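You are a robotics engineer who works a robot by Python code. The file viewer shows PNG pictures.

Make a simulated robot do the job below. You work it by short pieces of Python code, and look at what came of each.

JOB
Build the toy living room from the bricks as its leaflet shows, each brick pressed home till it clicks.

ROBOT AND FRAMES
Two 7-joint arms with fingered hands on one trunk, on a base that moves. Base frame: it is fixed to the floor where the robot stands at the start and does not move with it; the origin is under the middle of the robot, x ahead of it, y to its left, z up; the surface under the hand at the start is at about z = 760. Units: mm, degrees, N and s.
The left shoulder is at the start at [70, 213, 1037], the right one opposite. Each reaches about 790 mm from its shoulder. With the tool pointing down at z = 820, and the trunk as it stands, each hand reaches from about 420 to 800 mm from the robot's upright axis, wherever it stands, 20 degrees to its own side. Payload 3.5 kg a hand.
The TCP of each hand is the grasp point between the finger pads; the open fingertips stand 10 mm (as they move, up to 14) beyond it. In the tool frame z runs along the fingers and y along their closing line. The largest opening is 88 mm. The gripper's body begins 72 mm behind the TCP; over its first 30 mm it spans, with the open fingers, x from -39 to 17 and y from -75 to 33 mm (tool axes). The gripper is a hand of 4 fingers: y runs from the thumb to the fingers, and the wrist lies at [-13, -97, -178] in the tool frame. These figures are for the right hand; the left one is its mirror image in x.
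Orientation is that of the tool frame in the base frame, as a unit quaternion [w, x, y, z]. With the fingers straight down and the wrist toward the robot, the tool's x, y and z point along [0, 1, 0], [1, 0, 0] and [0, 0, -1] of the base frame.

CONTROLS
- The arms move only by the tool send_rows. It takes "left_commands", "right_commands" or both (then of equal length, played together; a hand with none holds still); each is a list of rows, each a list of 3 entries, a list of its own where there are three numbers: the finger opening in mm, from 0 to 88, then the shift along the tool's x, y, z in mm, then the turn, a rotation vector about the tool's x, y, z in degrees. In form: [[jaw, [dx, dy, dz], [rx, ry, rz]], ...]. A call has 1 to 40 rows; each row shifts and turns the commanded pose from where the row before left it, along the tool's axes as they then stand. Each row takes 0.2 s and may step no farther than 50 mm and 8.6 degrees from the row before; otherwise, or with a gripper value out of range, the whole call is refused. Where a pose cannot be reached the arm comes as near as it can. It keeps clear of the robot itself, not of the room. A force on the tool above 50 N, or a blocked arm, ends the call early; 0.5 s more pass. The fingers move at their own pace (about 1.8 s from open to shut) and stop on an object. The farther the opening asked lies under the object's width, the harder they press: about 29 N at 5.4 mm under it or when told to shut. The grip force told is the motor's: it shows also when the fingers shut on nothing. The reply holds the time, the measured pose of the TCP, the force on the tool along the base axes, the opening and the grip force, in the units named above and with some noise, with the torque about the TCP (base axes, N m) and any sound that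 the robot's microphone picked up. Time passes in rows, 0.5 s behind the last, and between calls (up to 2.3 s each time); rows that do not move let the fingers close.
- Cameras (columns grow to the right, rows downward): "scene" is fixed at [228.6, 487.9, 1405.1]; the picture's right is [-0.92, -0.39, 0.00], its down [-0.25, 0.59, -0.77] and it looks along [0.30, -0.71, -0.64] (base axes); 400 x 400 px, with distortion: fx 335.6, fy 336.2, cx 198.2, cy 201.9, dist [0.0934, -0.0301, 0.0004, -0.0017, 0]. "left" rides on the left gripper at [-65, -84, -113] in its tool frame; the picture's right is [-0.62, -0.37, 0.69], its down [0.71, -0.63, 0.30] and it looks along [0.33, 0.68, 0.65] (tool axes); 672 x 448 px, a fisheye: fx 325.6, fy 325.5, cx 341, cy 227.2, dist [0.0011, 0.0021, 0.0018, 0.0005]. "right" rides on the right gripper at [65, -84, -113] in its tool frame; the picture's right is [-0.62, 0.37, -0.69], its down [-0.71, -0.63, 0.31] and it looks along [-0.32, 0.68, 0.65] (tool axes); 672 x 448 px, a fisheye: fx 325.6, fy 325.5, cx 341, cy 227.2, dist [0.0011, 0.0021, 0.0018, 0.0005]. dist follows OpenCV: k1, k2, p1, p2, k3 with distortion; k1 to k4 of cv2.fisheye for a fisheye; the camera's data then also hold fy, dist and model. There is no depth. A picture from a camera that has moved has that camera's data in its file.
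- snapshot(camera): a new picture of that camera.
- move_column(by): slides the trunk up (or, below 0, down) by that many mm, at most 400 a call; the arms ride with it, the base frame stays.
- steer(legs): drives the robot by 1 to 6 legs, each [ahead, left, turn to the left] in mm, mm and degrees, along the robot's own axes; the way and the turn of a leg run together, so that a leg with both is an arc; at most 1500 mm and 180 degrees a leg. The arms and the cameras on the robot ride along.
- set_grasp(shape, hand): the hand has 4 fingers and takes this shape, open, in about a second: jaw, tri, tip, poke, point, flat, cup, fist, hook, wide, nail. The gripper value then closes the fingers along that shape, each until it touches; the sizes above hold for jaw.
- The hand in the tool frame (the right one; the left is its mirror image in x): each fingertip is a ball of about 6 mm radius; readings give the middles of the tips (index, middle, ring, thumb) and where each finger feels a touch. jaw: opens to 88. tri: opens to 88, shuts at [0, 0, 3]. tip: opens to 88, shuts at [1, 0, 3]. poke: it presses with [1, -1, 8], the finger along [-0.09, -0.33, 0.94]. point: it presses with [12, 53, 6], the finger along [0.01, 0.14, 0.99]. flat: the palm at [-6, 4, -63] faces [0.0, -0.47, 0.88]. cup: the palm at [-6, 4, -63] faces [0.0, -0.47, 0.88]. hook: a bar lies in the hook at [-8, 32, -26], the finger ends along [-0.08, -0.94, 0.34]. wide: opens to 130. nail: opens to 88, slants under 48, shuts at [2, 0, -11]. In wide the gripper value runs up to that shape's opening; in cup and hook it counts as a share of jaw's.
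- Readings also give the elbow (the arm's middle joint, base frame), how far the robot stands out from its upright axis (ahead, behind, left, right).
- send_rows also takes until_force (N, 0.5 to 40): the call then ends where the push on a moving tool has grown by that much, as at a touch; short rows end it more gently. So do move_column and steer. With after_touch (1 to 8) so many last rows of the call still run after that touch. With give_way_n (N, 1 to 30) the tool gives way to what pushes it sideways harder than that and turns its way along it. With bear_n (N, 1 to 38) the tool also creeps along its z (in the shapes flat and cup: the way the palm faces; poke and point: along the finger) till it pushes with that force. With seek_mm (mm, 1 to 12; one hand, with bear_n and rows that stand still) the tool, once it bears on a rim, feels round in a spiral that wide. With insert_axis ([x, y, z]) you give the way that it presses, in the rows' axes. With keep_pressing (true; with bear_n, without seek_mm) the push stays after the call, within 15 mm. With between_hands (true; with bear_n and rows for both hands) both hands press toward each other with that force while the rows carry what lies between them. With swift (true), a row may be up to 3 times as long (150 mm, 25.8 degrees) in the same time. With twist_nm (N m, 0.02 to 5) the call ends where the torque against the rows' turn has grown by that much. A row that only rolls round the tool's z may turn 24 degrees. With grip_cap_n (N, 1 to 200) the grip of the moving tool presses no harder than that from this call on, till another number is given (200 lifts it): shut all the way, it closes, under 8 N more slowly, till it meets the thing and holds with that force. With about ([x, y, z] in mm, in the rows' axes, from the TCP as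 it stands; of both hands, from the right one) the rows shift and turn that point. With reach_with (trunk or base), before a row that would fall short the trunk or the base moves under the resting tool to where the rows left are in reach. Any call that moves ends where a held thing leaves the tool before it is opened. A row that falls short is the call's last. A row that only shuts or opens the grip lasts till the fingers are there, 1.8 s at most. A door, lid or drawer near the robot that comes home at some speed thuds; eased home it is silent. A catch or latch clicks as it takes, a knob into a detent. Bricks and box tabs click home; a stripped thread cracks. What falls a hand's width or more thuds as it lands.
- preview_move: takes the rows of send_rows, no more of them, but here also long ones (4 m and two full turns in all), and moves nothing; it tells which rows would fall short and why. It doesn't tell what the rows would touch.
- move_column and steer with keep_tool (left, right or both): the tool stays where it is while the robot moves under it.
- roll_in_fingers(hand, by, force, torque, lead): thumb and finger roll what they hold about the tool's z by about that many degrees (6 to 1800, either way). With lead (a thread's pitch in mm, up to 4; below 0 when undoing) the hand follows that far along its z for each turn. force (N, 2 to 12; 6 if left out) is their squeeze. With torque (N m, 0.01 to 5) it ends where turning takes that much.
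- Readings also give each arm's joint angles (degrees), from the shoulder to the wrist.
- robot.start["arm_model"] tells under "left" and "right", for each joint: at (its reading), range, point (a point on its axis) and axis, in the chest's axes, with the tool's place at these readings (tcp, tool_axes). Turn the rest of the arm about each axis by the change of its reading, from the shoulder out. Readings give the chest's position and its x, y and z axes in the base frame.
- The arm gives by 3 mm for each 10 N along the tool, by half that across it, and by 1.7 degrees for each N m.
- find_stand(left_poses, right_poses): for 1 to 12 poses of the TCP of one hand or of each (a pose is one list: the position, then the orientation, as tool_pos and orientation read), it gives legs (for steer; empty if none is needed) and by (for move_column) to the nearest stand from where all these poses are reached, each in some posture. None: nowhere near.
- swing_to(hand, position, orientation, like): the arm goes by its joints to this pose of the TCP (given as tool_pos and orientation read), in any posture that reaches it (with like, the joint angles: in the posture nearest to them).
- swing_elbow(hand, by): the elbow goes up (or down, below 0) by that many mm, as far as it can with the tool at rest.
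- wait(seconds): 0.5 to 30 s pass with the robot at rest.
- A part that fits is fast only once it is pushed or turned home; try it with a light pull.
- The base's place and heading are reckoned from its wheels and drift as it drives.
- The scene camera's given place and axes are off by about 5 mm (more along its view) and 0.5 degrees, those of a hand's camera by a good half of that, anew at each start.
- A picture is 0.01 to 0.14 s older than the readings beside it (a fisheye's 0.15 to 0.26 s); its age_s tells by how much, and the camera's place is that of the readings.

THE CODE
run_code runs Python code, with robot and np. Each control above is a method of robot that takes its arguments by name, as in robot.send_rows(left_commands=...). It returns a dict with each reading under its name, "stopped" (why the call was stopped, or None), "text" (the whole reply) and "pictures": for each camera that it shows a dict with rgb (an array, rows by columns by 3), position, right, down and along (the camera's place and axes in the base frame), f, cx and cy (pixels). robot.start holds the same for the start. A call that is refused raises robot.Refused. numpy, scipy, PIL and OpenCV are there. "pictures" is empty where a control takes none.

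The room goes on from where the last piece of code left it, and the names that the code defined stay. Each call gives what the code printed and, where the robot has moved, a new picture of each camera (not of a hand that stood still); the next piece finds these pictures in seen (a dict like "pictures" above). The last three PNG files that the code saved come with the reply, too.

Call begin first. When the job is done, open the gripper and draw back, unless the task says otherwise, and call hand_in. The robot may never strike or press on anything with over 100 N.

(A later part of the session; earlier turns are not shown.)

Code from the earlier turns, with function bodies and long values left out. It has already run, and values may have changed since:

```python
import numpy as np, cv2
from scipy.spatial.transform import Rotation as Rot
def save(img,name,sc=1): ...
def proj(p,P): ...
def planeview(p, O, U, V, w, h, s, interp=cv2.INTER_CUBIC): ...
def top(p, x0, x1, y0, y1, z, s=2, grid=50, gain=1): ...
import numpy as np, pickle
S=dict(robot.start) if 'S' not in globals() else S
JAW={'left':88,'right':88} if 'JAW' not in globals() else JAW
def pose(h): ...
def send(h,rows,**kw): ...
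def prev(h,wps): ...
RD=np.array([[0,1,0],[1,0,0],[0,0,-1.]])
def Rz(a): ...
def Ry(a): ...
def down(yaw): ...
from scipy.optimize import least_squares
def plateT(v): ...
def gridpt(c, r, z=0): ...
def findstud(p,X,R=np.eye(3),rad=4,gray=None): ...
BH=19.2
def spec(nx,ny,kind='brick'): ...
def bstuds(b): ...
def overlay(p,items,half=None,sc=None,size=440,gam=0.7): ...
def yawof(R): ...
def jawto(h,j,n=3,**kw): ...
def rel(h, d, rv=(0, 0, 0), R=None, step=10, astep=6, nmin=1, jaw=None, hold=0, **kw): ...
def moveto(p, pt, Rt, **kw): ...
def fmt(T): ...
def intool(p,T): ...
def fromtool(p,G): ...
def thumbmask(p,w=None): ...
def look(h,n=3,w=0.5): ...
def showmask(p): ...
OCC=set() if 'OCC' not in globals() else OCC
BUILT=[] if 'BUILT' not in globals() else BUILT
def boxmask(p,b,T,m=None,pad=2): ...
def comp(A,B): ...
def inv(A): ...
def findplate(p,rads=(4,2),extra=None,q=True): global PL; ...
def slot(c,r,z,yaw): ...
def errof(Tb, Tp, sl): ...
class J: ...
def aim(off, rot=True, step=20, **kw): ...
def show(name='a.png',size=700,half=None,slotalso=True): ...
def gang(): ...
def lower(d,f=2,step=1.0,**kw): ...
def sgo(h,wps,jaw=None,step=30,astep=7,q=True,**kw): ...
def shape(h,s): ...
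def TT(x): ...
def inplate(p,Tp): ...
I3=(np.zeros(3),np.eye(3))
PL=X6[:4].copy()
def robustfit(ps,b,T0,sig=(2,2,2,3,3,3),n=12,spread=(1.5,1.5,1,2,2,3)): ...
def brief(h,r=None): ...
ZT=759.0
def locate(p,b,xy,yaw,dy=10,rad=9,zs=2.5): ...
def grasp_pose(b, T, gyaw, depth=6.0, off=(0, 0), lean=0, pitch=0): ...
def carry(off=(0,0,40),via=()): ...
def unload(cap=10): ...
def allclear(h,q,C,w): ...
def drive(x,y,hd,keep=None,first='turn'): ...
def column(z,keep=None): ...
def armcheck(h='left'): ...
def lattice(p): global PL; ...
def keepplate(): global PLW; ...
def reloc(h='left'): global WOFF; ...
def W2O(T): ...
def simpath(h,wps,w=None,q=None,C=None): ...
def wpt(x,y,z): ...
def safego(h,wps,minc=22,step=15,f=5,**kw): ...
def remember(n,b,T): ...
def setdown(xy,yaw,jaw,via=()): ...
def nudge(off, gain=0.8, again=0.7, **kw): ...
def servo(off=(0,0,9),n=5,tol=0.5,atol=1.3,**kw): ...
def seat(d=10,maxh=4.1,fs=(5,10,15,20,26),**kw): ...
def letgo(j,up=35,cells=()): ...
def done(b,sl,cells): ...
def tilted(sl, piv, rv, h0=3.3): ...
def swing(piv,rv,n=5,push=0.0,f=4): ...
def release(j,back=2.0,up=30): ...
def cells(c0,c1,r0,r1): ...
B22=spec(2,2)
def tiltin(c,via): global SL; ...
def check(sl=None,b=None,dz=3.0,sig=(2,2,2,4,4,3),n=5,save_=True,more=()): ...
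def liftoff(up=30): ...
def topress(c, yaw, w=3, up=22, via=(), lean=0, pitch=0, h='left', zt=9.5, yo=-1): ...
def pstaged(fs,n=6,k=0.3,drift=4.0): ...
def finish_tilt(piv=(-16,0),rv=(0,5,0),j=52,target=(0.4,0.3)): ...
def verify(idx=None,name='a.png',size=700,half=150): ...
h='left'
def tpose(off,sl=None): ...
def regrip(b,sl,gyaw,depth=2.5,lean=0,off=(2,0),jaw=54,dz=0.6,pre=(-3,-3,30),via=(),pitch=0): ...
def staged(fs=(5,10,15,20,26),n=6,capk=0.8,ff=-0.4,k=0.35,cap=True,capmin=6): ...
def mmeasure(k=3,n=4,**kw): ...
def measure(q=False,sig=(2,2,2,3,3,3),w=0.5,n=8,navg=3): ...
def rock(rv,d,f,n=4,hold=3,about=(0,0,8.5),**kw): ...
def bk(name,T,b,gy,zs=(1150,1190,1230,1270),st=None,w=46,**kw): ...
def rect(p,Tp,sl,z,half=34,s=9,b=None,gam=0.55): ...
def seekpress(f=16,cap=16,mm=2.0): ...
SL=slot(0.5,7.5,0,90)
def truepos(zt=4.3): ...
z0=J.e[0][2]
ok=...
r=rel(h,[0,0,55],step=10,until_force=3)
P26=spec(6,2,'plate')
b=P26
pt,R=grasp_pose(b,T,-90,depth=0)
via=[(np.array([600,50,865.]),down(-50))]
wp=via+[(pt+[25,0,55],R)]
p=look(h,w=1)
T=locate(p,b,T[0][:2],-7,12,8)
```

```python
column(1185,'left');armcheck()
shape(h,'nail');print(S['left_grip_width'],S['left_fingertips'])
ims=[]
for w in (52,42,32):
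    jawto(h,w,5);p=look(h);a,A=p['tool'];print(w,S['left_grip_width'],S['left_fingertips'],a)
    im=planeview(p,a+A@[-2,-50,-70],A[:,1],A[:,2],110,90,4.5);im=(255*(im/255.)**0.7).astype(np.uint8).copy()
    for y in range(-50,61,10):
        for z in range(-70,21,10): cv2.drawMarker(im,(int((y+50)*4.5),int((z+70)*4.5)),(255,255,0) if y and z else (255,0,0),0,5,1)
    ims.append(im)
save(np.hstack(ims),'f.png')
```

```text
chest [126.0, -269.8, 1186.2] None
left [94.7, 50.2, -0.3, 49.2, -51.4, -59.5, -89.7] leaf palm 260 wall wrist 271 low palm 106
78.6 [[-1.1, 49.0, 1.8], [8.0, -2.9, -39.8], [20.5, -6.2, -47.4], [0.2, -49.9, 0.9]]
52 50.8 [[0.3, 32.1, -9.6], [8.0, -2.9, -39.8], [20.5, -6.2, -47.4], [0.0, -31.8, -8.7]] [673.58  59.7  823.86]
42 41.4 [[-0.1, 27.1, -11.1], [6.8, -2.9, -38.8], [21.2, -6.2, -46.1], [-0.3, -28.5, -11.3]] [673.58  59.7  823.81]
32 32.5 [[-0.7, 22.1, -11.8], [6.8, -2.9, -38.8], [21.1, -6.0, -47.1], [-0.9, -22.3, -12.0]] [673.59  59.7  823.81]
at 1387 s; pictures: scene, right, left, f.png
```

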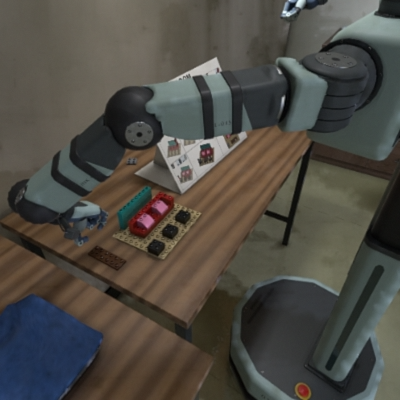

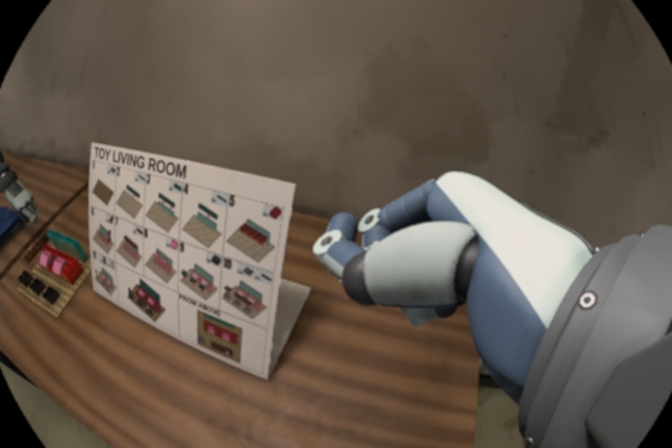

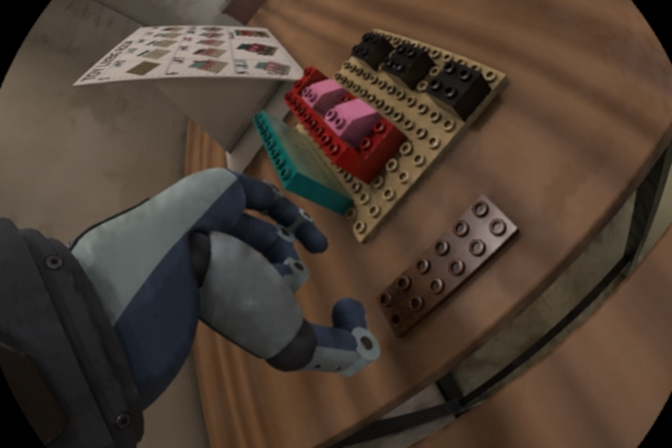

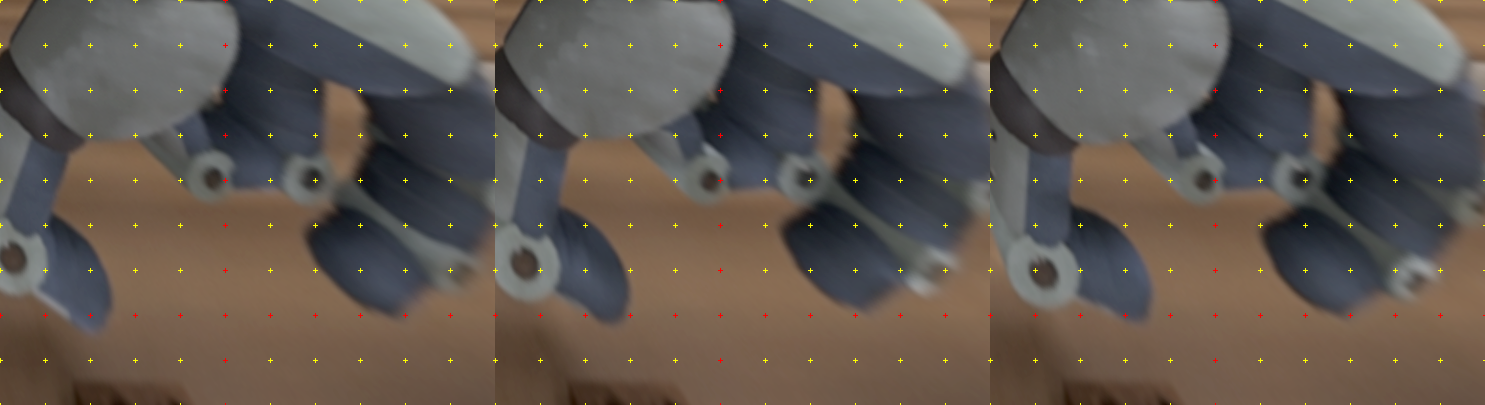

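```python
def naildown(b,p,T,gyaw,w=43,off=(0,0),lean=0,yo=-0.5):
    jawto(h,w,4,grip_cap_n=5)
    def gp(T,dz):
        R=Rz(yawof(T[1])+gyaw)@RD@Ry(lean);c=T[0]*[1,1,0]+T[1]@[off[0],off[1],0]+[0,0,ZT+6+dz];return c-R@[-0.4,yo,-11.3],R
    t=prev(h,[gp(T,26),gp(T,-2)])
    if 'every row' not in t: raise RuntimeError(t[:300])
    p=look(h);moveto(p,*gp(T,26),step=12,until_force=3)
    p=look(h);T2,I=robustfit([p],b,T,sig=(4,4,1,0.01,0.01,3),n=3);print('above',fmt(T2),I['ns'],'s %.0f'%I['s'])
    if np.linalg.norm(T2[0]-T[0])>5: raise RuntimeError('moved')
    r=moveto(p,*gp(T2,9),step=5,until_force=3)
    p=look(h);T3,I=robustfit([p],b,T2,sig=(3,3,1,0.01,0.01,3),n=3);print('near',fmt(T3),I['ns'],'s %.0f'%I['s'],'G',intool(p,T3)[0])
    r=moveto(p,*gp(T3,4),step=3,until_force=3)
    if not r['stopped']: r=rel(h,[0,0,-8],step=1,until_force=2.5)
    brief(h,r);print(S['left_fingertips'])
    p=look(h);T4,I=robustfit([p],b,T3,sig=(3,3,1,0.01,0.01,3),n=3);G=intool(p,T4);print('down',fmt(T4),I['ns'],'s %.0f'%I['s'],'G',G[0])
    J.h,J.b,J.G,J.p,J.Tb=h,b,G,p,T4;save(overlay(p,[(b,T4)],size=600),'a.png')
naildown(b,p,T,-90)
```

```text
above [645.99  60.8  758.46] yaw -7.77 tilt [0. 0.] [8] s 67
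near [645.63  61.07 758.97] yaw -8.05 tilt [0. 0.] [9] s 67 G [-1.07 -0.01  4.2 ]
left t 1395.6 pos [647.4, 60.7, 755.9] F [0.2, 0.1, 0.5] w 43.3 g 0.1 touch [[-2.9, 25.6, -4.5], None, None, None] STOP stopped in row 6 (left hand): the force 
[[-0.5, 27.4, -11.5], [6.8, -2.9, -38.8], [21.1, -6.0, -47.1], [-0.4, -28.4, -12.5]]
down [645.86  61.79 758.99] yaw -7.83 tilt [0. 0.] [7] s 57 G [-0.38 -0.7  -2.41]
at 1396 s; pictures: scene, left, a.png
```

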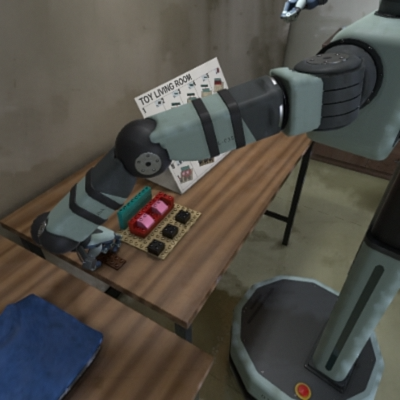

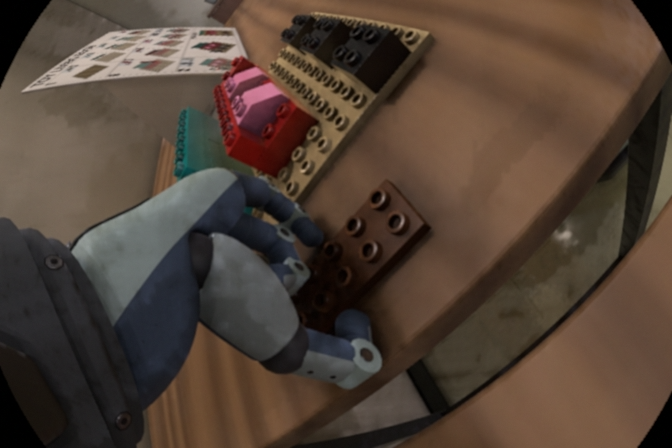

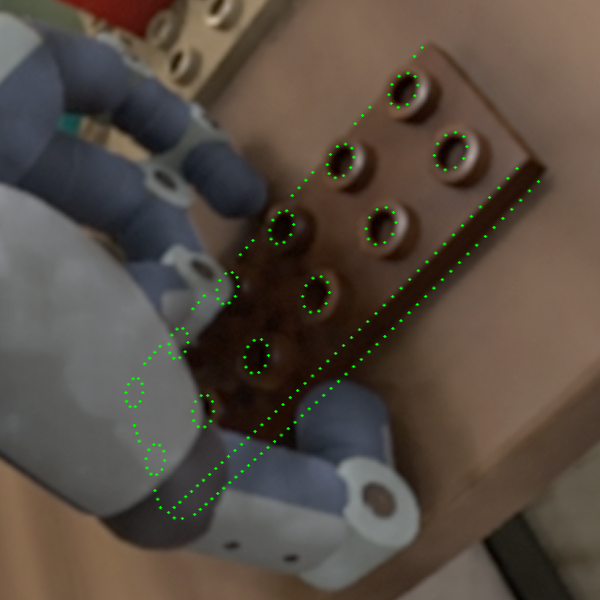

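```python
def nailclose(up=40,cap=5):
    R=pose(h)[1];ax=[float(v) for v in R.T@[0,0,-1.]]
    r=send(h,[[JAW[h],[0,0,0],[0,0,0]]]*5,bear_n=3,insert_axis=ax);brief(h,r)
    r=send(h,[[0,[0,0,0],[0,0,0]]]*8,bear_n=3,grip_cap_n=cap,insert_axis=ax);brief(h,r);print(S['left_fingertips'])
    r=rel(h,[0,0,16],step=6);brief(h,r)
    p=look(h);T,I=robustfit([p],J.b,fromtool(p,J.G),sig=(3,3,3,4,4,4),n=6);J.G=intool(p,T);J.p,J.Tb=p,T
    print('held G',J.G[0],gang(),I['ns'],'s %.0f'%I['s'],S['left_fingertips']);save(overlay(p,[(J.b,T)],size=600),'a.png')
nailclose()
```

```text
left t 1397.3 pos [646.4, 60.7, 756.4] F [0.6, 0.0, 2.3] w 43.4 g 0.1 touch [[-3.0, 24.9, -3.5], None, None, None] 
left t 1399.3 pos [646.2, 61.5, 755.6] F [-0.5, 0.4, 3.4] w 26.9 g 5.3 touch [[-1.9, 15.5, -8.1], None, None, [-1.5, -15.3, -8.3]] 
[[-1.8, 19.1, -10.6], [7.4, -3.4, -47.3], [21.4, -5.6, -52.9], [-1.7, -21.0, -11.0]]
left t 1400.4 pos [645.1, 59.6, 769.0] F [-0.6, -0.4, 0.4] w 26.3 g 4.8 touch [[0.1, 15.2, -8.2], None, None, [1.6, -17.5, -6.7]] 
held G [ 3.37 -3.84 -7.42] [ 0.85  9.88 -0.64] [1] s 28 [[-2.2, 19.3, -10.0], [7.4, -3.4, -47.3], [21.4, -5.6, -52.9], [-1.7, -21.0, -11.0]]
at 1401 s; pictures: scene, left, a.png
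```

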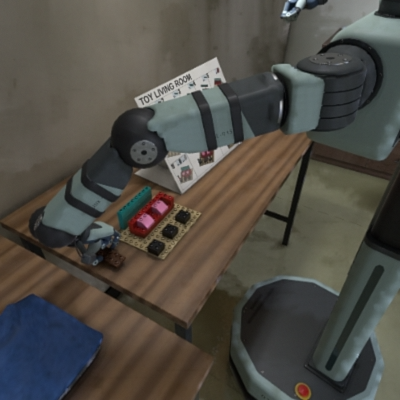

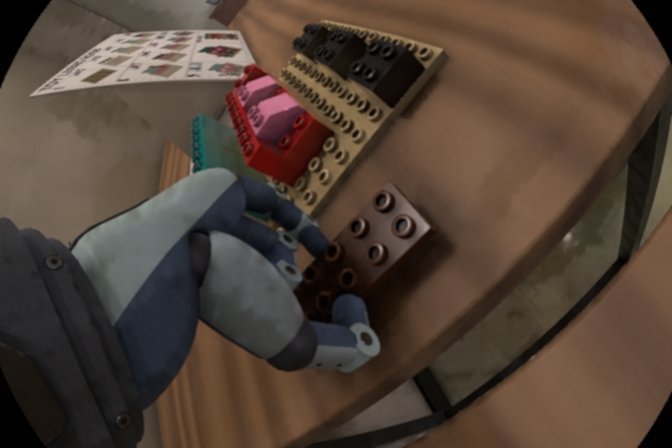

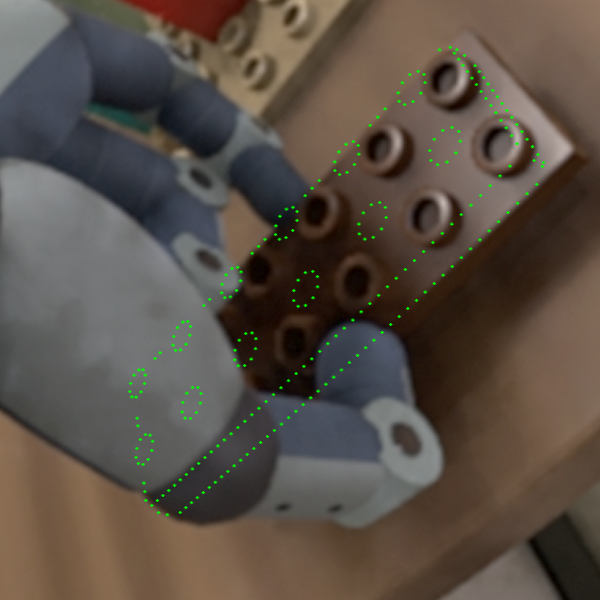

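```python
HP=np.array([[0,200],[200,165],[240,165],[275,185],[305,212],[332,243],[328,258],[310,262],[303,285],[298,312],[315,322],[332,320],[333,298],[350,292],[366,303],[371,326],[382,338],[378,362],[352,376],[300,374],[260,372],[200,448],[0,448]])
_tm=thumbmask if '_tm' not in globals() else _tm
def thumbmask(p,w=None):
    p=_tm(p,w)
    if S['left_shape']=='nail' and 20<S['left_grip_width']<34: cv2.fillPoly(p['mask'],[HP.astype(np.int32)],1)
    return p
p=look(h)
G0=(np.array([-1.5,-0.3,-3.5]),RD.T@Rz(90))
T,I=robustfit([p],b,fromtool(p,G0),sig=(3,3,3,4,4,4),n=10);J.G=intool(p,T);J.p,J.Tb=p,T
print('held G',J.G[0],gang(),I['ns'],'s %.0f'%I['s'],I['sd']);save(overlay(showmask(p),[(J.b,T)],size=600),'a.png')
```

```text
held G [-0.85 -1.12 -1.79] [ 1.25 -4.7  -0.36] [8] s 50 [0.13 0.26 0.24 0.46 0.4  0.27]
at 1401 s; pictures: scene, a.png
```

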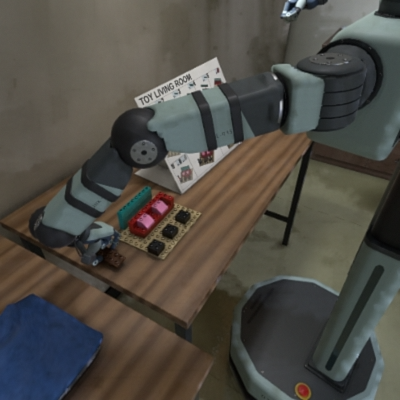

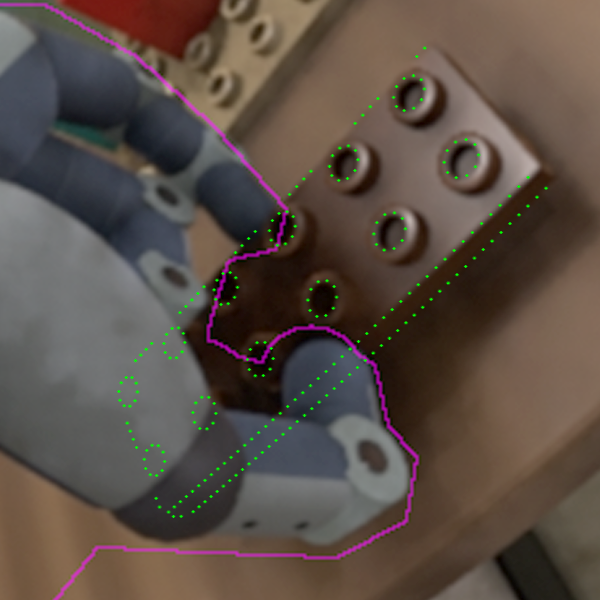

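```python
SL=slot(6.5,7.5,BH,90);J.sl=SL;J.occ=[]
r=rel(h,[0,0,60],step=10)
pt,Rt=tpose((-5,0,35));print(pt)
via=[(np.array([590,50,855.]),down(-60)),(np.array([545,-40,845.]),down(-10))]
wp=via+[(pt,Rt),tpose((0,0,0))]
column(1240,'left')
simpath(h,wp);print(prev(h,wp))
carry((-5,0,35),via=via);measure();armcheck();show(size=600,half=170)
```

```text
[530.84 -98.97 817.39]
chest [127.0, -268.4, 1237.7] None
0 [118.0, 50.0, -28.0, 96.0, -44.0, -15.0, -90.0] e 0 leaf palm 262 wall wrist 317 low palm 116
1 [115.0, 49.0, -12.0, 129.0, -28.0, 46.0, -63.0] e 0 leaf fing 199 wall palm 385 low palm 126
2 [104.0, 38.0, 7.0, 128.0, -1.0, 54.0, -31.0] e 0 leaf fing 142 wall palm 387 low palm 96
3 [97.0, 36.0, 9.0, 121.0, -5.0, 54.0, -32.0] e 0 leaf fing 133 wall palm 382 low palm 61
every row is in reach
left fingertips at the last pose, as now bent (base frame): [[554.0, -103.0, 792.0], [536.0, -91.0, 830.0], [535.0, -77.0, 836.0], [514.0, -98.0, 796.0]]
err [-5.41  2.71 35.55] [ 6.38  0.88 -1.39] | G [ 0.39 -0.64 -1.29] [ 7.42 -3.78 -1.53] ns [7] [40] med 0.18 s 56 np 17
left [104.4, 37.4, 4.7, 128.0, -4.7, 54.7, -31.9] leaf fing 148 wall palm 391 low palm 98
at 1410 s; pictures: scene, right, left, a.png
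```

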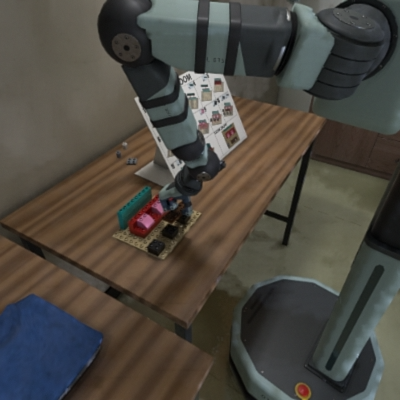

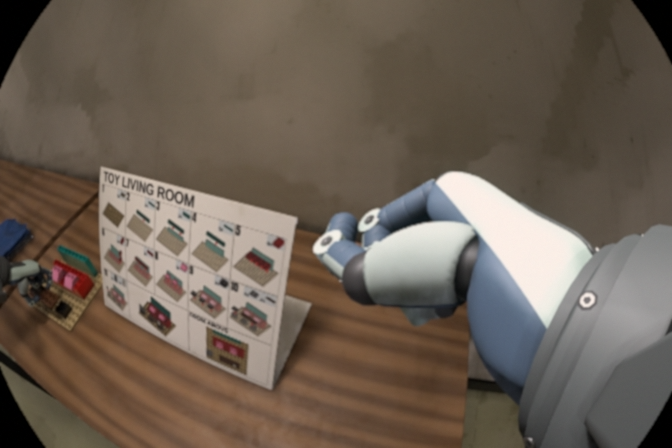

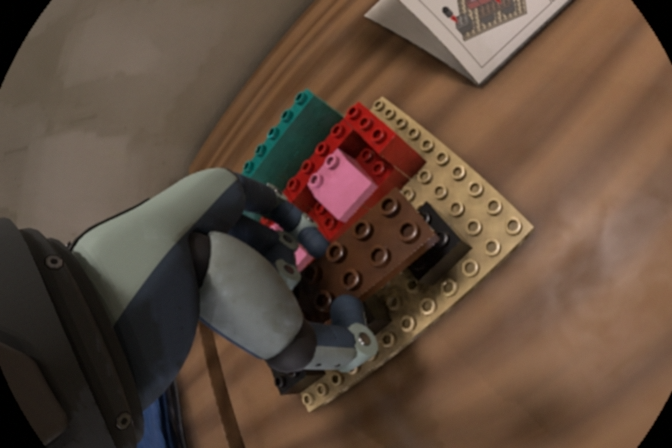

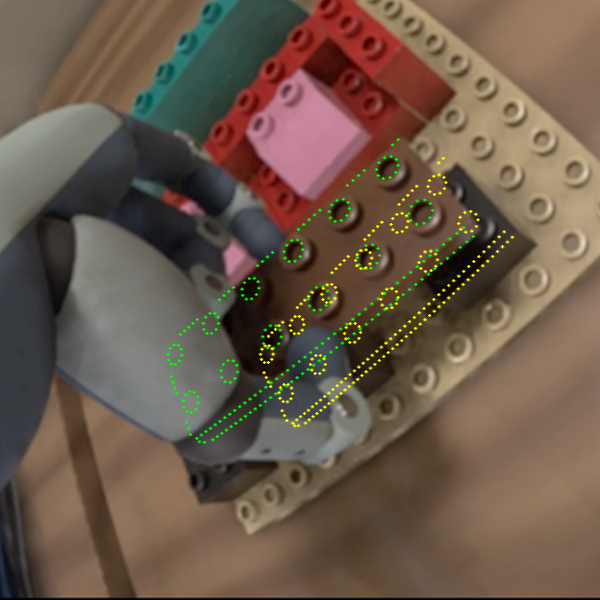

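```python
aim((1.5,1.2,17),step=6,until_force=3);measure(n=5)
print(servo((1.5,1.2,7.0),n=3,tol=0.6));show(size=600,half=150);brief(h)
```

```text
err [ 2.53  1.61 15.15] [11.71  3.54  0.19] | G [ 1.87 -0.08  0.42] [19.12 -0.07 -0.67] ns [8] [55] med 0.12 s 69 np 17
err [1.16 0.64 6.73] [ 1.45  1.11 -0.09] | G [ 1.95 -0.06  0.62] [20.77  0.58 -0.62] ns [8] [55] med 0.14 s 74 np 14
err [1.75 1.33 7.6 ] [ 0.57  0.1  -0.12] | G [ 1.97 -0.06  0.63] [20.89  0.5  -0.65] ns [8] [56] med 0.13 s 72 np 12
True
left t 1414.8 pos [535.6, -100.5, 794.3] F [-0.8, 0.3, -0.1] w 25.8 g 5.0 touch [[1.5, 14.9, -4.9], None, None, [3.1, -16.0, -6.0]]
at 1415 s; pictures: scene, left, a.png
```

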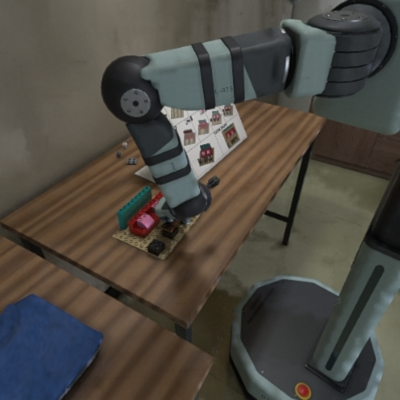

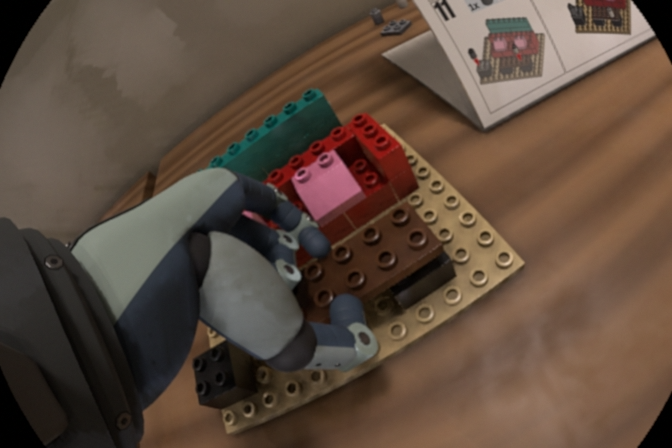

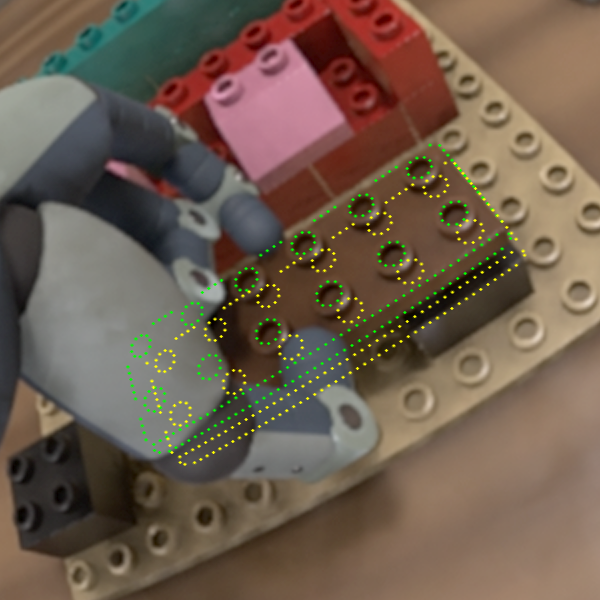

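```python
r=lower(7,1.5);mmeasure(2);truepos();show(size=600,half=130,slotalso=False)
```

```text
left t 1416.2 pos [535.0, -100.7, 790.3] F [0.0, 0.7, -0.5] w 26.8 g 4.9 touch [[1.7, 16.0, -6.0], None, None, [2.1, -16.6, -4.8]] STOP stopped in row 5 (left hand): the force 
err [1.38 0.19 4.52] [-0.01 -1.61  1.57] | G [ 1.4  -0.41 -0.06] [20.31 -1.46  0.65] ns [8] [56] med 0.16 s 68 np 13
err [1.4  0.25 4.51] [ 0.2  -2.03  1.62] | G [ 1.45 -0.33 -0.07] [20.5 -1.9  0.6] ns [8] [55] med 0.13 s 69 np 14
MEAN [ 1.39  0.22  4.51  0.1  -1.82  1.59]
true if at 4.3: [1.54 0.27 4.3 ] bias [-0.16 -0.05]
at 1417 s; pictures: scene, left, a.png
```

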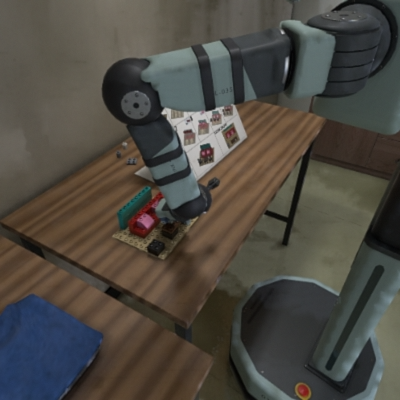

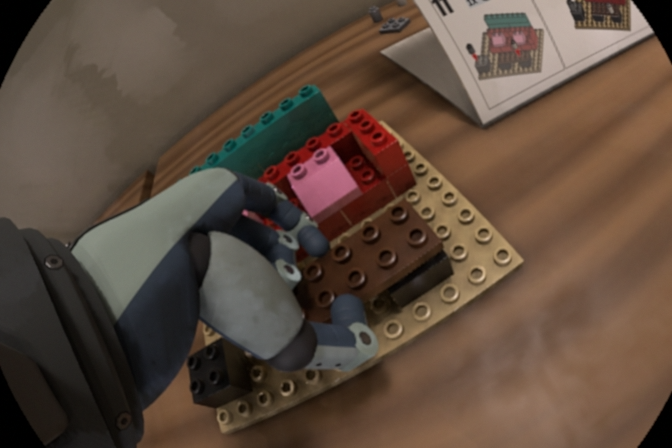

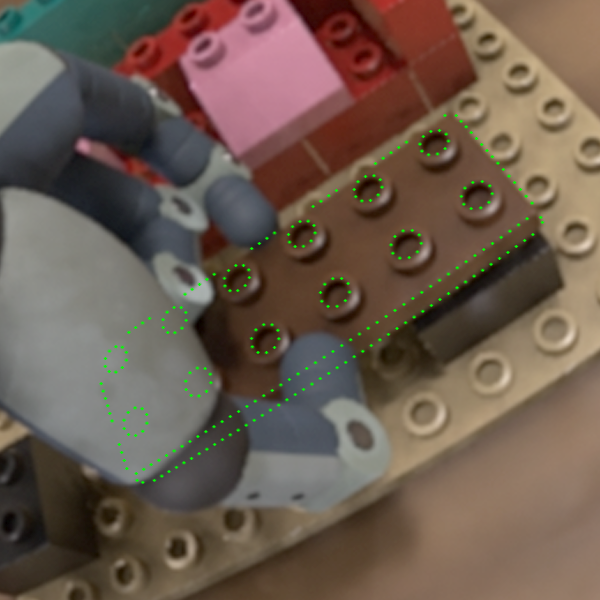

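```python
def builtstuds():
    out=[]
    for k,(b_,T_) in enumerate(BUILT):
        for s_ in bstuds(b_):
            X=T_[0]+T_[1]@s_;cov=False
            for b2,T2 in BUILT:
                Y=T2[1].T@(X-T2[0])
                if abs(Y[0])<b2['nx']*8 and abs(Y[1])<b2['ny']*8 and 0<Y[2]<b2['H']+1.5 and T2 is not T_: cov=True
            if not cov: out.append((k,X))
    return out
def occluded(cam,X,items,pad=2.5):
    t=np.linspace(0.01,0.6,60)[:,None];P=X+(cam-X)*t+[0,0,0.6]
    for b2,T2 in items:
        Y=(P-T2[0])@T2[1];H=b2['H']
        if b2['kind']=='slope': H=np.clip(b2['H']+Y[:,0]*0.82,6,b2['H'])
        if ((np.abs(Y[:,0])<b2['nx']*8+pad)&(np.abs(Y[:,1])<b2['ny']*8+pad)&(Y[:,2]>0)&(Y[:,2]<H+1)).any(): return True
    return False
def plate2(p,Tp,extra=None,q=True):
    items=list(BUILT)+([(extra[0],comp(inv(Tp),extra[1]))] if extra else [])
    g=p['rgb'].astype(np.float32).max(2);cam=inv(Tp)[0]+inv(Tp)[1]@p['position'];m=cv2.dilate(p['mask'],np.ones((9,9),np.uint8));G=[];U=[]
    for X in [a[1] for a in builtstuds()]+[gridpt(c,r) for c in range(12) for r in range(10) if (c,r) not in OCC]:
        if occluded(cam,X,items): continue
        v=cam-X
        if v[2]<0.5*np.linalg.norm(v): continue
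        f=findstud(p,Tp[0]+Tp[1]@X,Tp[1],2,g)
        if f and f[1]>0.62 and not m[int(f[0][1]),int(f[0][0])]: G.append(X);U.append(f[0])
    G=np.array(G);U=np.array(U);rv=Rot.from_matrix(Tp[1]).as_euler('XYZ',degrees=True)
    def f(x):
        t,R=TT(x);return np.r_[(proj(p,G@R.T+t)-U).ravel(),x[4:6]*1.5]
    s=least_squares(f,np.r_[Tp[0],rv[2],rv[0],rv[1]],loss='soft_l1',f_scale=0.3)
    if not q: print('plate2',len(G),s.x,round(float(np.median(abs(s.fun))),3))
    return TT(s.x),len(G)
def measure(q=False,sig=(2,2,2,3,3,3),w=0.5,n=8,navg=3):
    global PL
    p=look(J.h,n=navg,w=w);m0=p['mask'].copy()
    for i in J.occ: boxmask(p,BUILT[i][0],comp(plateT(PL),BUILT[i][1]),p['mask'],pad=3)
    Tb,I=robustfit([p],J.b,fromtool(p,J.G),sig=sig,n=n);J.G=intool(p,Tb);p['mask']=m0
    try: Tp,n=findplate(p,extra=(J.b,Tb))
    except RuntimeError: Tp=plateT(PL)
    Tp,n=plate2(p,Tp,(J.b,Tb));Tp,n=plate2(p,Tp,(J.b,Tb));PL=np.r_[Tp[0],yawof(Tp[1])]
    J.p,J.Tb,J.Tp,J.I=p,Tb,Tp,I;J.e=errof(Tb,Tp,J.sl)
    if not q: print('err',J.e[0],J.e[1],'| G',J.G[0],gang(),'ns',I['ns'],I['ne'],'med %.2f s %.0f'%(I['med'],I['s']),'np',n)
    return J.e
print(fmt(J.Tp));plate2(J.p,J.Tp,(J.b,J.Tb),q=False);mmeasure(2);truepos();brief(h)
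```

```text
[583.61 -88.3  770.71] yaw -5.76 tilt [-0.03  0.08]
plate2 29 [583.63 -88.38 770.64  -5.82  -0.08   0.18] 0.101
err [1.31 0.23 4.48] [ 0.2  -2.05  1.7 ] | G [ 1.44 -0.37 -0.07] [20.45 -1.81  0.62] ns [8] [55] med 0.16 s 68 np 29
err [1.22 0.29 4.58] [ 0.15 -1.97  1.71] | G [ 1.42 -0.4  -0.09] [20.43 -1.77  0.65] ns [8] [55] med 0.15 s 67 np 29
MEAN [ 1.27  0.26  4.53  0.18 -2.01  1.7 ]
true if at 4.3: [1.43 0.31 4.3 ] bias [-0.17 -0.05]
left t 1418.3 pos [535.0, -100.6, 790.3] F [0.2, -0.8, 0.0] w 26.8 g 4.3 touch [[2.6, 16.2, -5.9], None, None, [1.2, -16.1, -5.1]]
at 1418 s; pictures: scene
```

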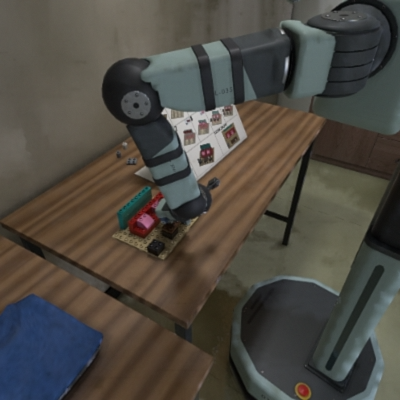

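```python
r=nudge((0.3,0.2,5.6),1,0.9);brief(h,r);mmeasure(2)
```

```text
left t 1419.0 pos [534.0, -101.4, 790.7] F [-1.0, -0.8, 0.4] w 26.8 g 5.0 touch [[1.9, 16.0, -5.5], None, None, [2.2, -16.0, -4.8]] 
err [0.1  0.22 5.32] [ 0.61 -0.51  0.34] | G [ 1.48 -0.39 -0.05] [20.91 -1.82  0.53] ns [8] [56] med 0.15 s 74 np 28
err [0.15 0.14 5.3 ] [ 0.73 -0.46  0.35] | G [ 1.5  -0.36 -0.03] [20.98 -1.78  0.54] ns [8] [56] med 0.14 s 74 np 28
MEAN [ 0.13  0.18  5.31  0.67 -0.49  0.35]
at 1420 s; pictures: scene
```

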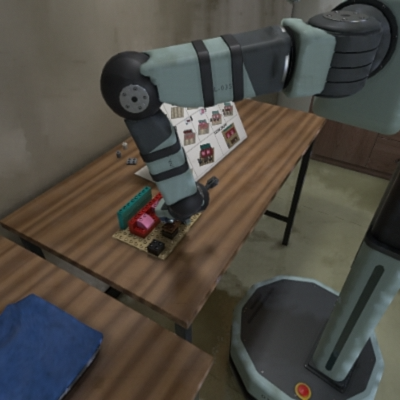

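```python
r=lower(5,2);mmeasure(2);truepos(3.8);show(size=600,half=130,slotalso=False)
```

```text
left t 1421.3 pos [534.8, -100.9, 789.8] F [0.4, 0.3, -2.2] w 27.0 g 5.0 touch [[2.3, 16.2, -6.4], None, None, [2.2, -15.7, -5.3]] STOP stopped in row 4 (left hand): the force 
plate lost, wide search
err [0.22 0.07 3.66] [ 0.65 -0.83  0.26] | G [ 1.49 -0.39 -0.05] [20.92 -2.07  0.4 ] ns [8] [54] med 0.20 s 64 np 31
err [0.32 0.11 3.86] [0.4  1.46 0.01] | G [ 1.33 -0.48  0.75] [20.67  0.17  0.51] ns [8] [55] med 0.18 s 71 np 31
MEAN [0.27 0.09 3.76 0.53 0.31 0.14]
true if at 3.8: [0.24 0.08 3.8 ] bias [0.03 0.01]
at 1422 s; pictures: scene, a.png
```

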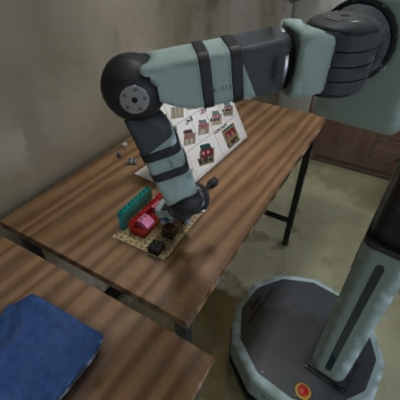

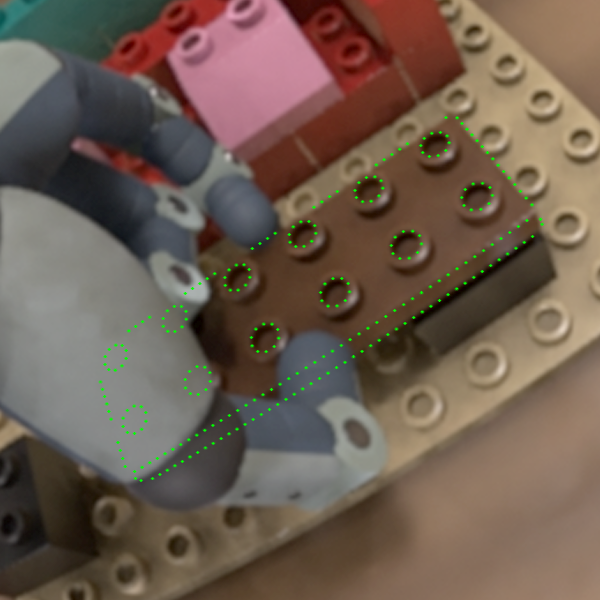

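```python
R=pose(h)[1];ax=[float(v) for v in R.T@[0,0,-1.]]
r=send(h,[[0,[0,0,0],[0,0,0]]]*6,bear_n=4,insert_axis=ax);brief(h,r);measure(n=4,sig=(3,3,3,3,3,3))
r=send(h,[[0,[0,0,0],[0,0,0]]]*6,bear_n=8,grip_cap_n=8,insert_axis=ax);brief(h,r);measure(n=4,sig=(3,3,3,3,3,3));show(size=600,half=130,slotalso=False)
```

```text
left t 1423.6 pos [533.4, -101.1, 789.5] F [0.2, 2.3, 3.8] w 25.2 g 5.4 touch [[0.6, 14.6, -5.2], None, None, [1.8, -15.6, -5.1]] 
err [0.26 0.09 3.53] [0.65 0.91 0.21] | G [ 1.48 -0.51  0.35] [20.93 -0.38  0.57] ns [8] [54] med 0.15 s 71 np 31
left t 1425.5 pos [534.5, -100.7, 787.8] F [-1.5, 3.1, 8.0] w 26.6 g 7.8 touch [[0.5, 15.5, -5.8], None, None, [2.2, -15.5, -5.6]] 
err [0.27 0.05 3.24] [0.75 0.44 0.25] | G [ 1.24 -0.58 -0.46] [21.04 -0.85  0.53] ns [8] [55] med 0.15 s 71 np 31
at 1426 s; pictures: scene, a.png
```

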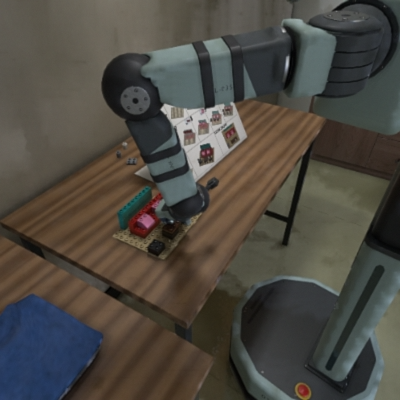

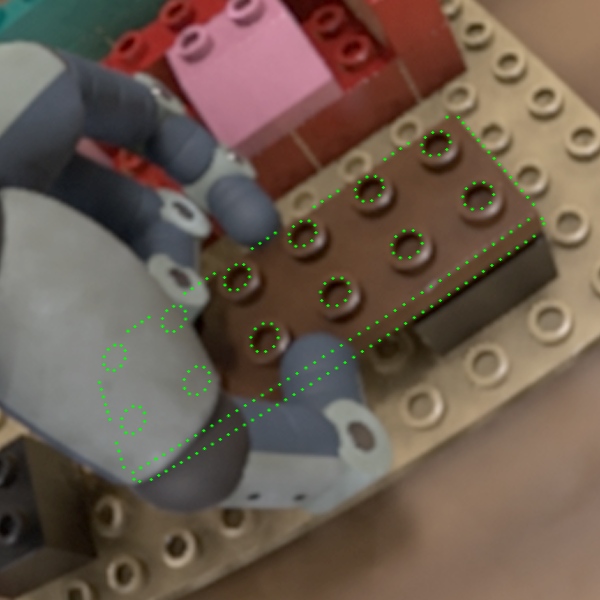

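```python
unload(5);r=jawto(h,38,3);brief(h,r);r=rel(h,[0,0,12],step=2,until_force=3);brief(h,r);r=rel(h,[0,0,45],step=10,until_force=3)
sgo(h,[(np.array([535,-100,860.]),down(-95))]);shape(h,'tip');r=jawto(h,52,5,grip_cap_n=30);print(S['left_fingertips'],S['left_grip_width'])
def check(sl=None,b=None,dz=3.0,sig=(2,2,2,4,4,3),n=5,save_=True,more=()):
    global PL
    sl=sl or SL;b=b or J.b
    p=look(J.h);ex=lambda:(b,comp(plateT(PL),sl));findplate(p,(6,4),extra=ex());lattice(p);Tp,npl=findplate(p,(2,),extra=ex());Tp,npl=plate2(p,Tp,ex());PL=np.r_[Tp[0],yawof(Tp[1])];q=inplate(p,Tp);J.q=q
    T,I=robustfit([q]+list(more),b,(sl[0]+[0,0,dz],sl[1]),sig=sig,n=n,spread=(1,1,1,3,3,2));e=errof(T,I3,sl);print('check',e[0],e[1],I['ns'],'s %.0f'%I['s'],'np',npl,'PL',PL)
    J.p,J.Tp,J.Tb=p,Tp,comp(Tp,T)
    if save_: save(np.hstack([overlay(a,[(b,T)],size=550) for a in [q]+list(more)]),'a.png')
    return e
e=check(dz=3)
```

```text
left t 1427.9 pos [534.0, -100.4, 788.6] F [0.2, 1.6, 0.9] w 25.7 g 4.4 touch [[1.2, 15.6, -6.9], None, None, [2.3, -16.2, -4.7]] 
left t 1429.5 pos [533.6, -100.3, 788.4] F [0.5, 1.1, 1.0] w 37.9 g 0.0 touch None 
left t 1431.2 pos [534.3, -101.0, 798.6] F [0.7, -0.6, -0.6] w 38.0 g 0.1 touch None 
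[[0.3, 31.7, 4.0], [7.1, -3.9, -39.4], [21.0, -6.2, -46.2], [0.3, -31.9, 2.8]] 51.9
check [ 0.59 -0.86  1.87] [-1.01  0.78 -0.32] [12] s 134 np 43 PL [582.68 -87.77 769.98  -5.69]
at 1440 s; pictures: scene, left, a.png
```

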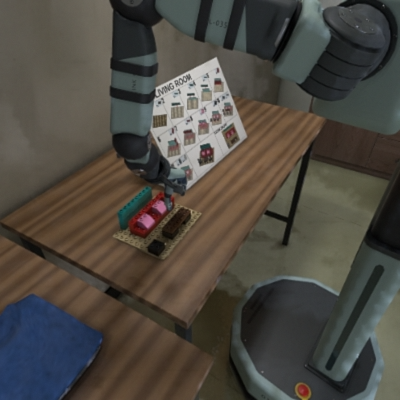

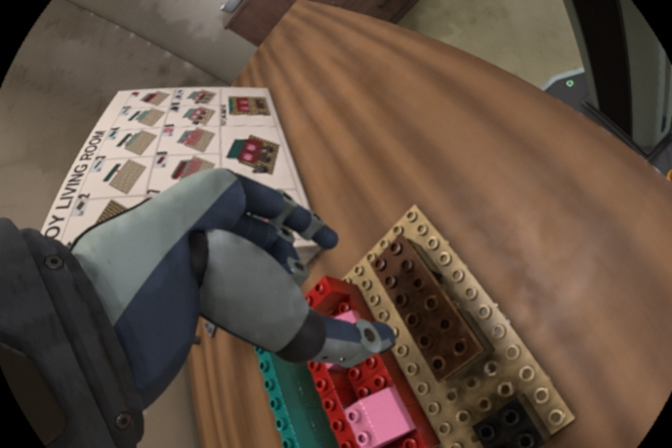

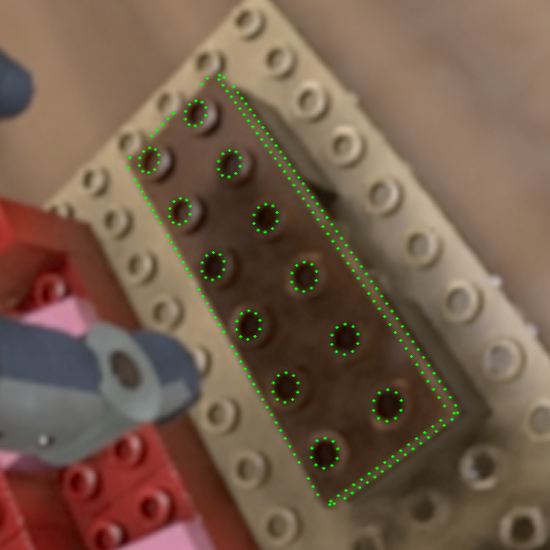

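```python
src=open('lib24.py').read().replace('jaw=w,grip_cap_n=4','jaw=w,grip_cap_n=cap').replace('yo=-1)','yo=-1,cap=4)');exec(src)
topress(SL[0]+[0,0,6.4+3],-90,w=52,up=20,yo=-0.1,cap=30)
ok=pstaged((6,12,18));print(ok,S['left_fingertips'])
```

```text
left t 1446.3 pos [533.0, -98.9, 804.6] F [-0.4, -0.3, 2.3] w 51.9 g 0.0 touch [[-3.1, 35.5, 10.3], None, None, [0.3, -36.8, 6.8]] STOP stopped in row 10 (left hand): the force
[ 0.3 31.7  4. ] [  0.3 -31.9   2.8] [[0.3, 31.7, 4.0], [7.1, -3.9, -39.4], [21.0, -6.2, -46.2], [-0.8, -31.8, 2.1]] height over aim 0.8
left t 1447.6 pos [532.9, -99.3, 804.2] F [0.4, -1.2, 5.8] w 51.9 g 0.1 touch [[-2.9, 34.5, 9.7], None, None, [-1.0, -36.9, 8.6]] 
left t 1449.3 pos [532.4, -100.4, 804.4] F [-0.7, -1.0, 13.2] w 54.9 g 13.9 touch [[-3.8, 33.1, 9.7], None, None, [-0.5, -38.0, 9.1]] 
left t 1451.0 pos [533.4, -101.0, 803.8] F [-1.7, 0.5, 18.5] w 38.0 g 0.7 touch [[-0.9, 24.1, 6.6], None, None, [1.0, -26.2, 6.0]] 
False [[0.5, 23.0, 3.3], [7.5, -3.4, -42.1], [21.0, -5.6, -48.5], [0.1, -25.6, 1.9]]
at 1451 s; pictures: scene, left
```

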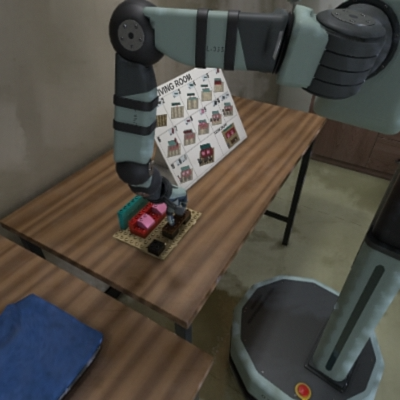

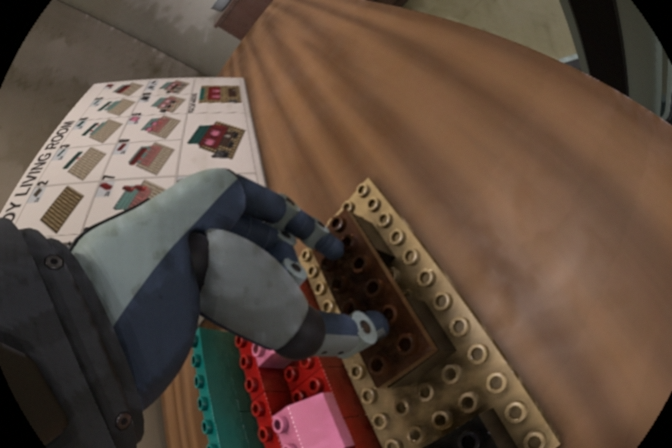

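```python
R=pose(h)[1];ax=[float(v) for v in R.T@[0,0,-1.]];w_=S['left_grip_width']
r=send(h,[[JAW[h],[0,0,0],[0,0,0]]]*8,bear_n=1.2,grip_cap_n=4,insert_axis=ax);brief(h,r);print(S['left_fingertips'])
r=rel(h,[0,0,8],step=1.5);brief(h,r)
if not S.get('left_touch'):
    rel(h,[0,0,35],step=8);e=check(dz=2)
```

```text
>> t=1452.3 stopped in row 4 (left hand): the held thing left the tool; the commanded pose is now the measured one
left t 1452.3 pos [533.2, -97.2, 804.4] F [0.6, -1.0, 0.6] w 50.1 g 0.0 touch [None, None, None, [1.6, -36.1, 7.2]] STOP stopped in row 4 (left hand): the held t
[[1.2, 34.1, 3.5], [5.8, -2.7, -39.8], [21.1, -6.1, -47.4], [-0.3, -31.8, 1.9]]
left t 1454.0 pos [532.1, -97.4, 811.6] F [-0.1, -0.1, -0.5] w 53.9 g 0.1 touch None 
check [ 0.55 -0.7   0.58] [-1.04 -3.56 -0.23] [12] s 137 np 41 PL [583.83 -86.05 770.91  -6.07]
at 1456 s; pictures: scene, left, a.png
```

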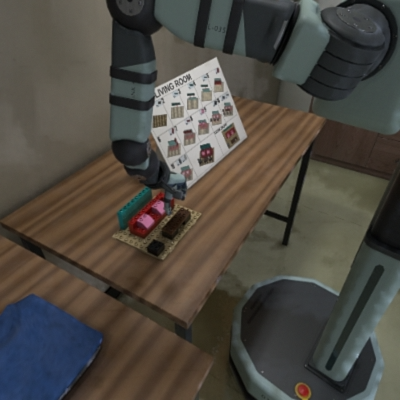

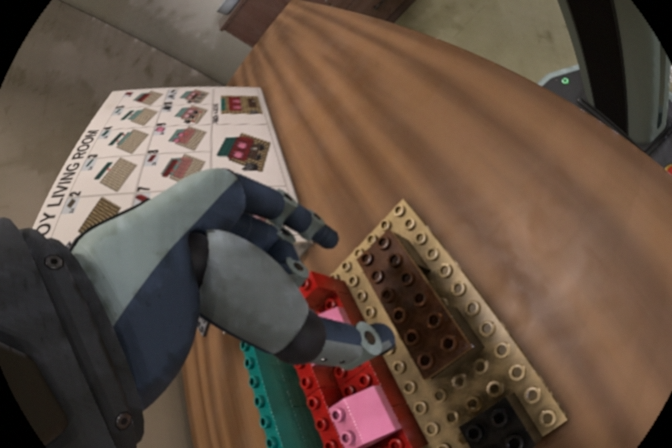

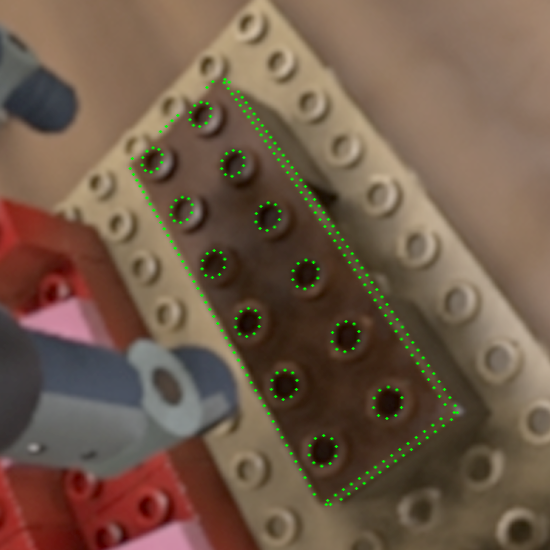

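```python
topress(SL[0]+[1.2,0,6.4+1.7],-90,w=52,up=20,yo=-0.1,cap=4)
ok=pstaged((8,15,22));print(ok,S['left_fingertips'])
```

```text
left t 1462.0 pos [533.7, -100.3, 804.4] F [-1.0, -0.3, 1.6] w 51.1 g 0.0 touch [None, None, None, [3.6, -35.8, 9.4]] STOP stopped in row 8 (left hand): the force 
[ 0.3 32.2  4.7] [  0.  -32.9   2. ] [[0.2, 30.9, 2.8], [5.8, -2.7, -39.8], [21.1, -6.1, -47.4], [0.7, -32.0, 2.8]] height over aim 0.9
left t 1463.3 pos [533.6, -100.5, 804.1] F [-1.1, 1.0, 7.5] w 51.9 g 0.0 touch [[-1.7, 34.4, 9.3], None, None, [3.8, -37.1, 6.6]] 
left t 1465.0 pos [534.2, -98.0, 802.5] F [-1.3, 2.7, 14.0] w 50.9 g 0.0 touch [[-2.4, 35.0, 8.8], None, None, [3.9, -35.9, 7.7]] 
left t 1466.4 pos [534.3, -98.7, 802.1] F [-1.0, 1.9, 21.3] w 51.9 g 0.1 touch [[-2.7, 35.3, 8.7], None, None, [-1.0, -36.7, 9.4]] 
False [[-0.2, 32.1, 2.4], [5.8, -2.7, -39.8], [21.1, -6.1, -47.4], [-0.3, -32.8, 0.9]]
at 1466 s; pictures: scene, left
```

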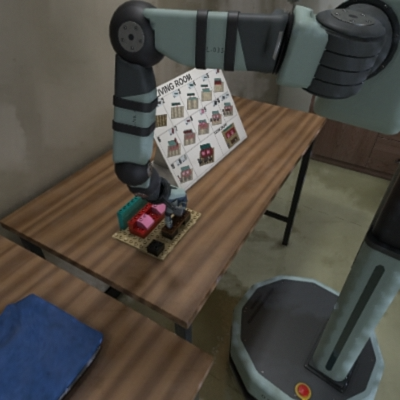

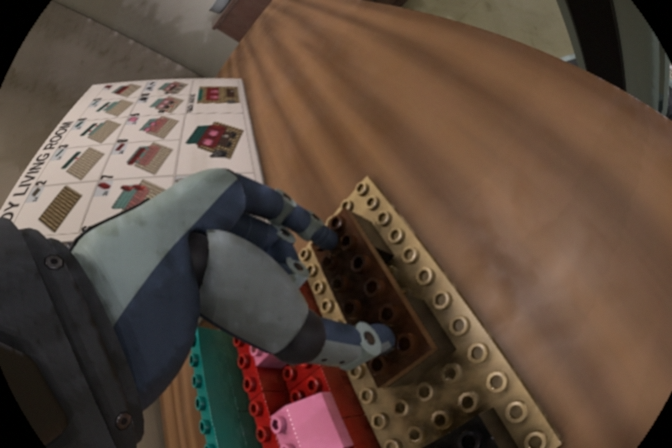

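```python
ok=pstaged((27,32));print(ok,S['left_fingertips'])
p=look(h);J.sl=SL;J.G=intool(p,comp(J.Tp,SL));measure(n=5)
```

```text
>> t=1467.8 heard: click
left t 1467.8 pos [534.8, -98.8, 801.6] F [-2.0, 3.1, 25.5] w 51.0 g 0.1 touch [[-2.6, 35.4, 9.8], None, None, [-2.6, -36.3, 7.8]] 
True [[-0.2, 32.1, 2.4], [5.8, -2.7, -39.8], [21.1, -6.1, -47.4], [-0.3, -32.8, 0.9]]
err [ 0.92 -0.98 -1.46] [-0.63 -0.37 -0.3 ] | G [ 0.81 -0.88 18.17] [ 0.5  -0.37 -0.12] ns [10] [117] med 0.10 s 106 np 28
at 1469 s; pictures: scene
```

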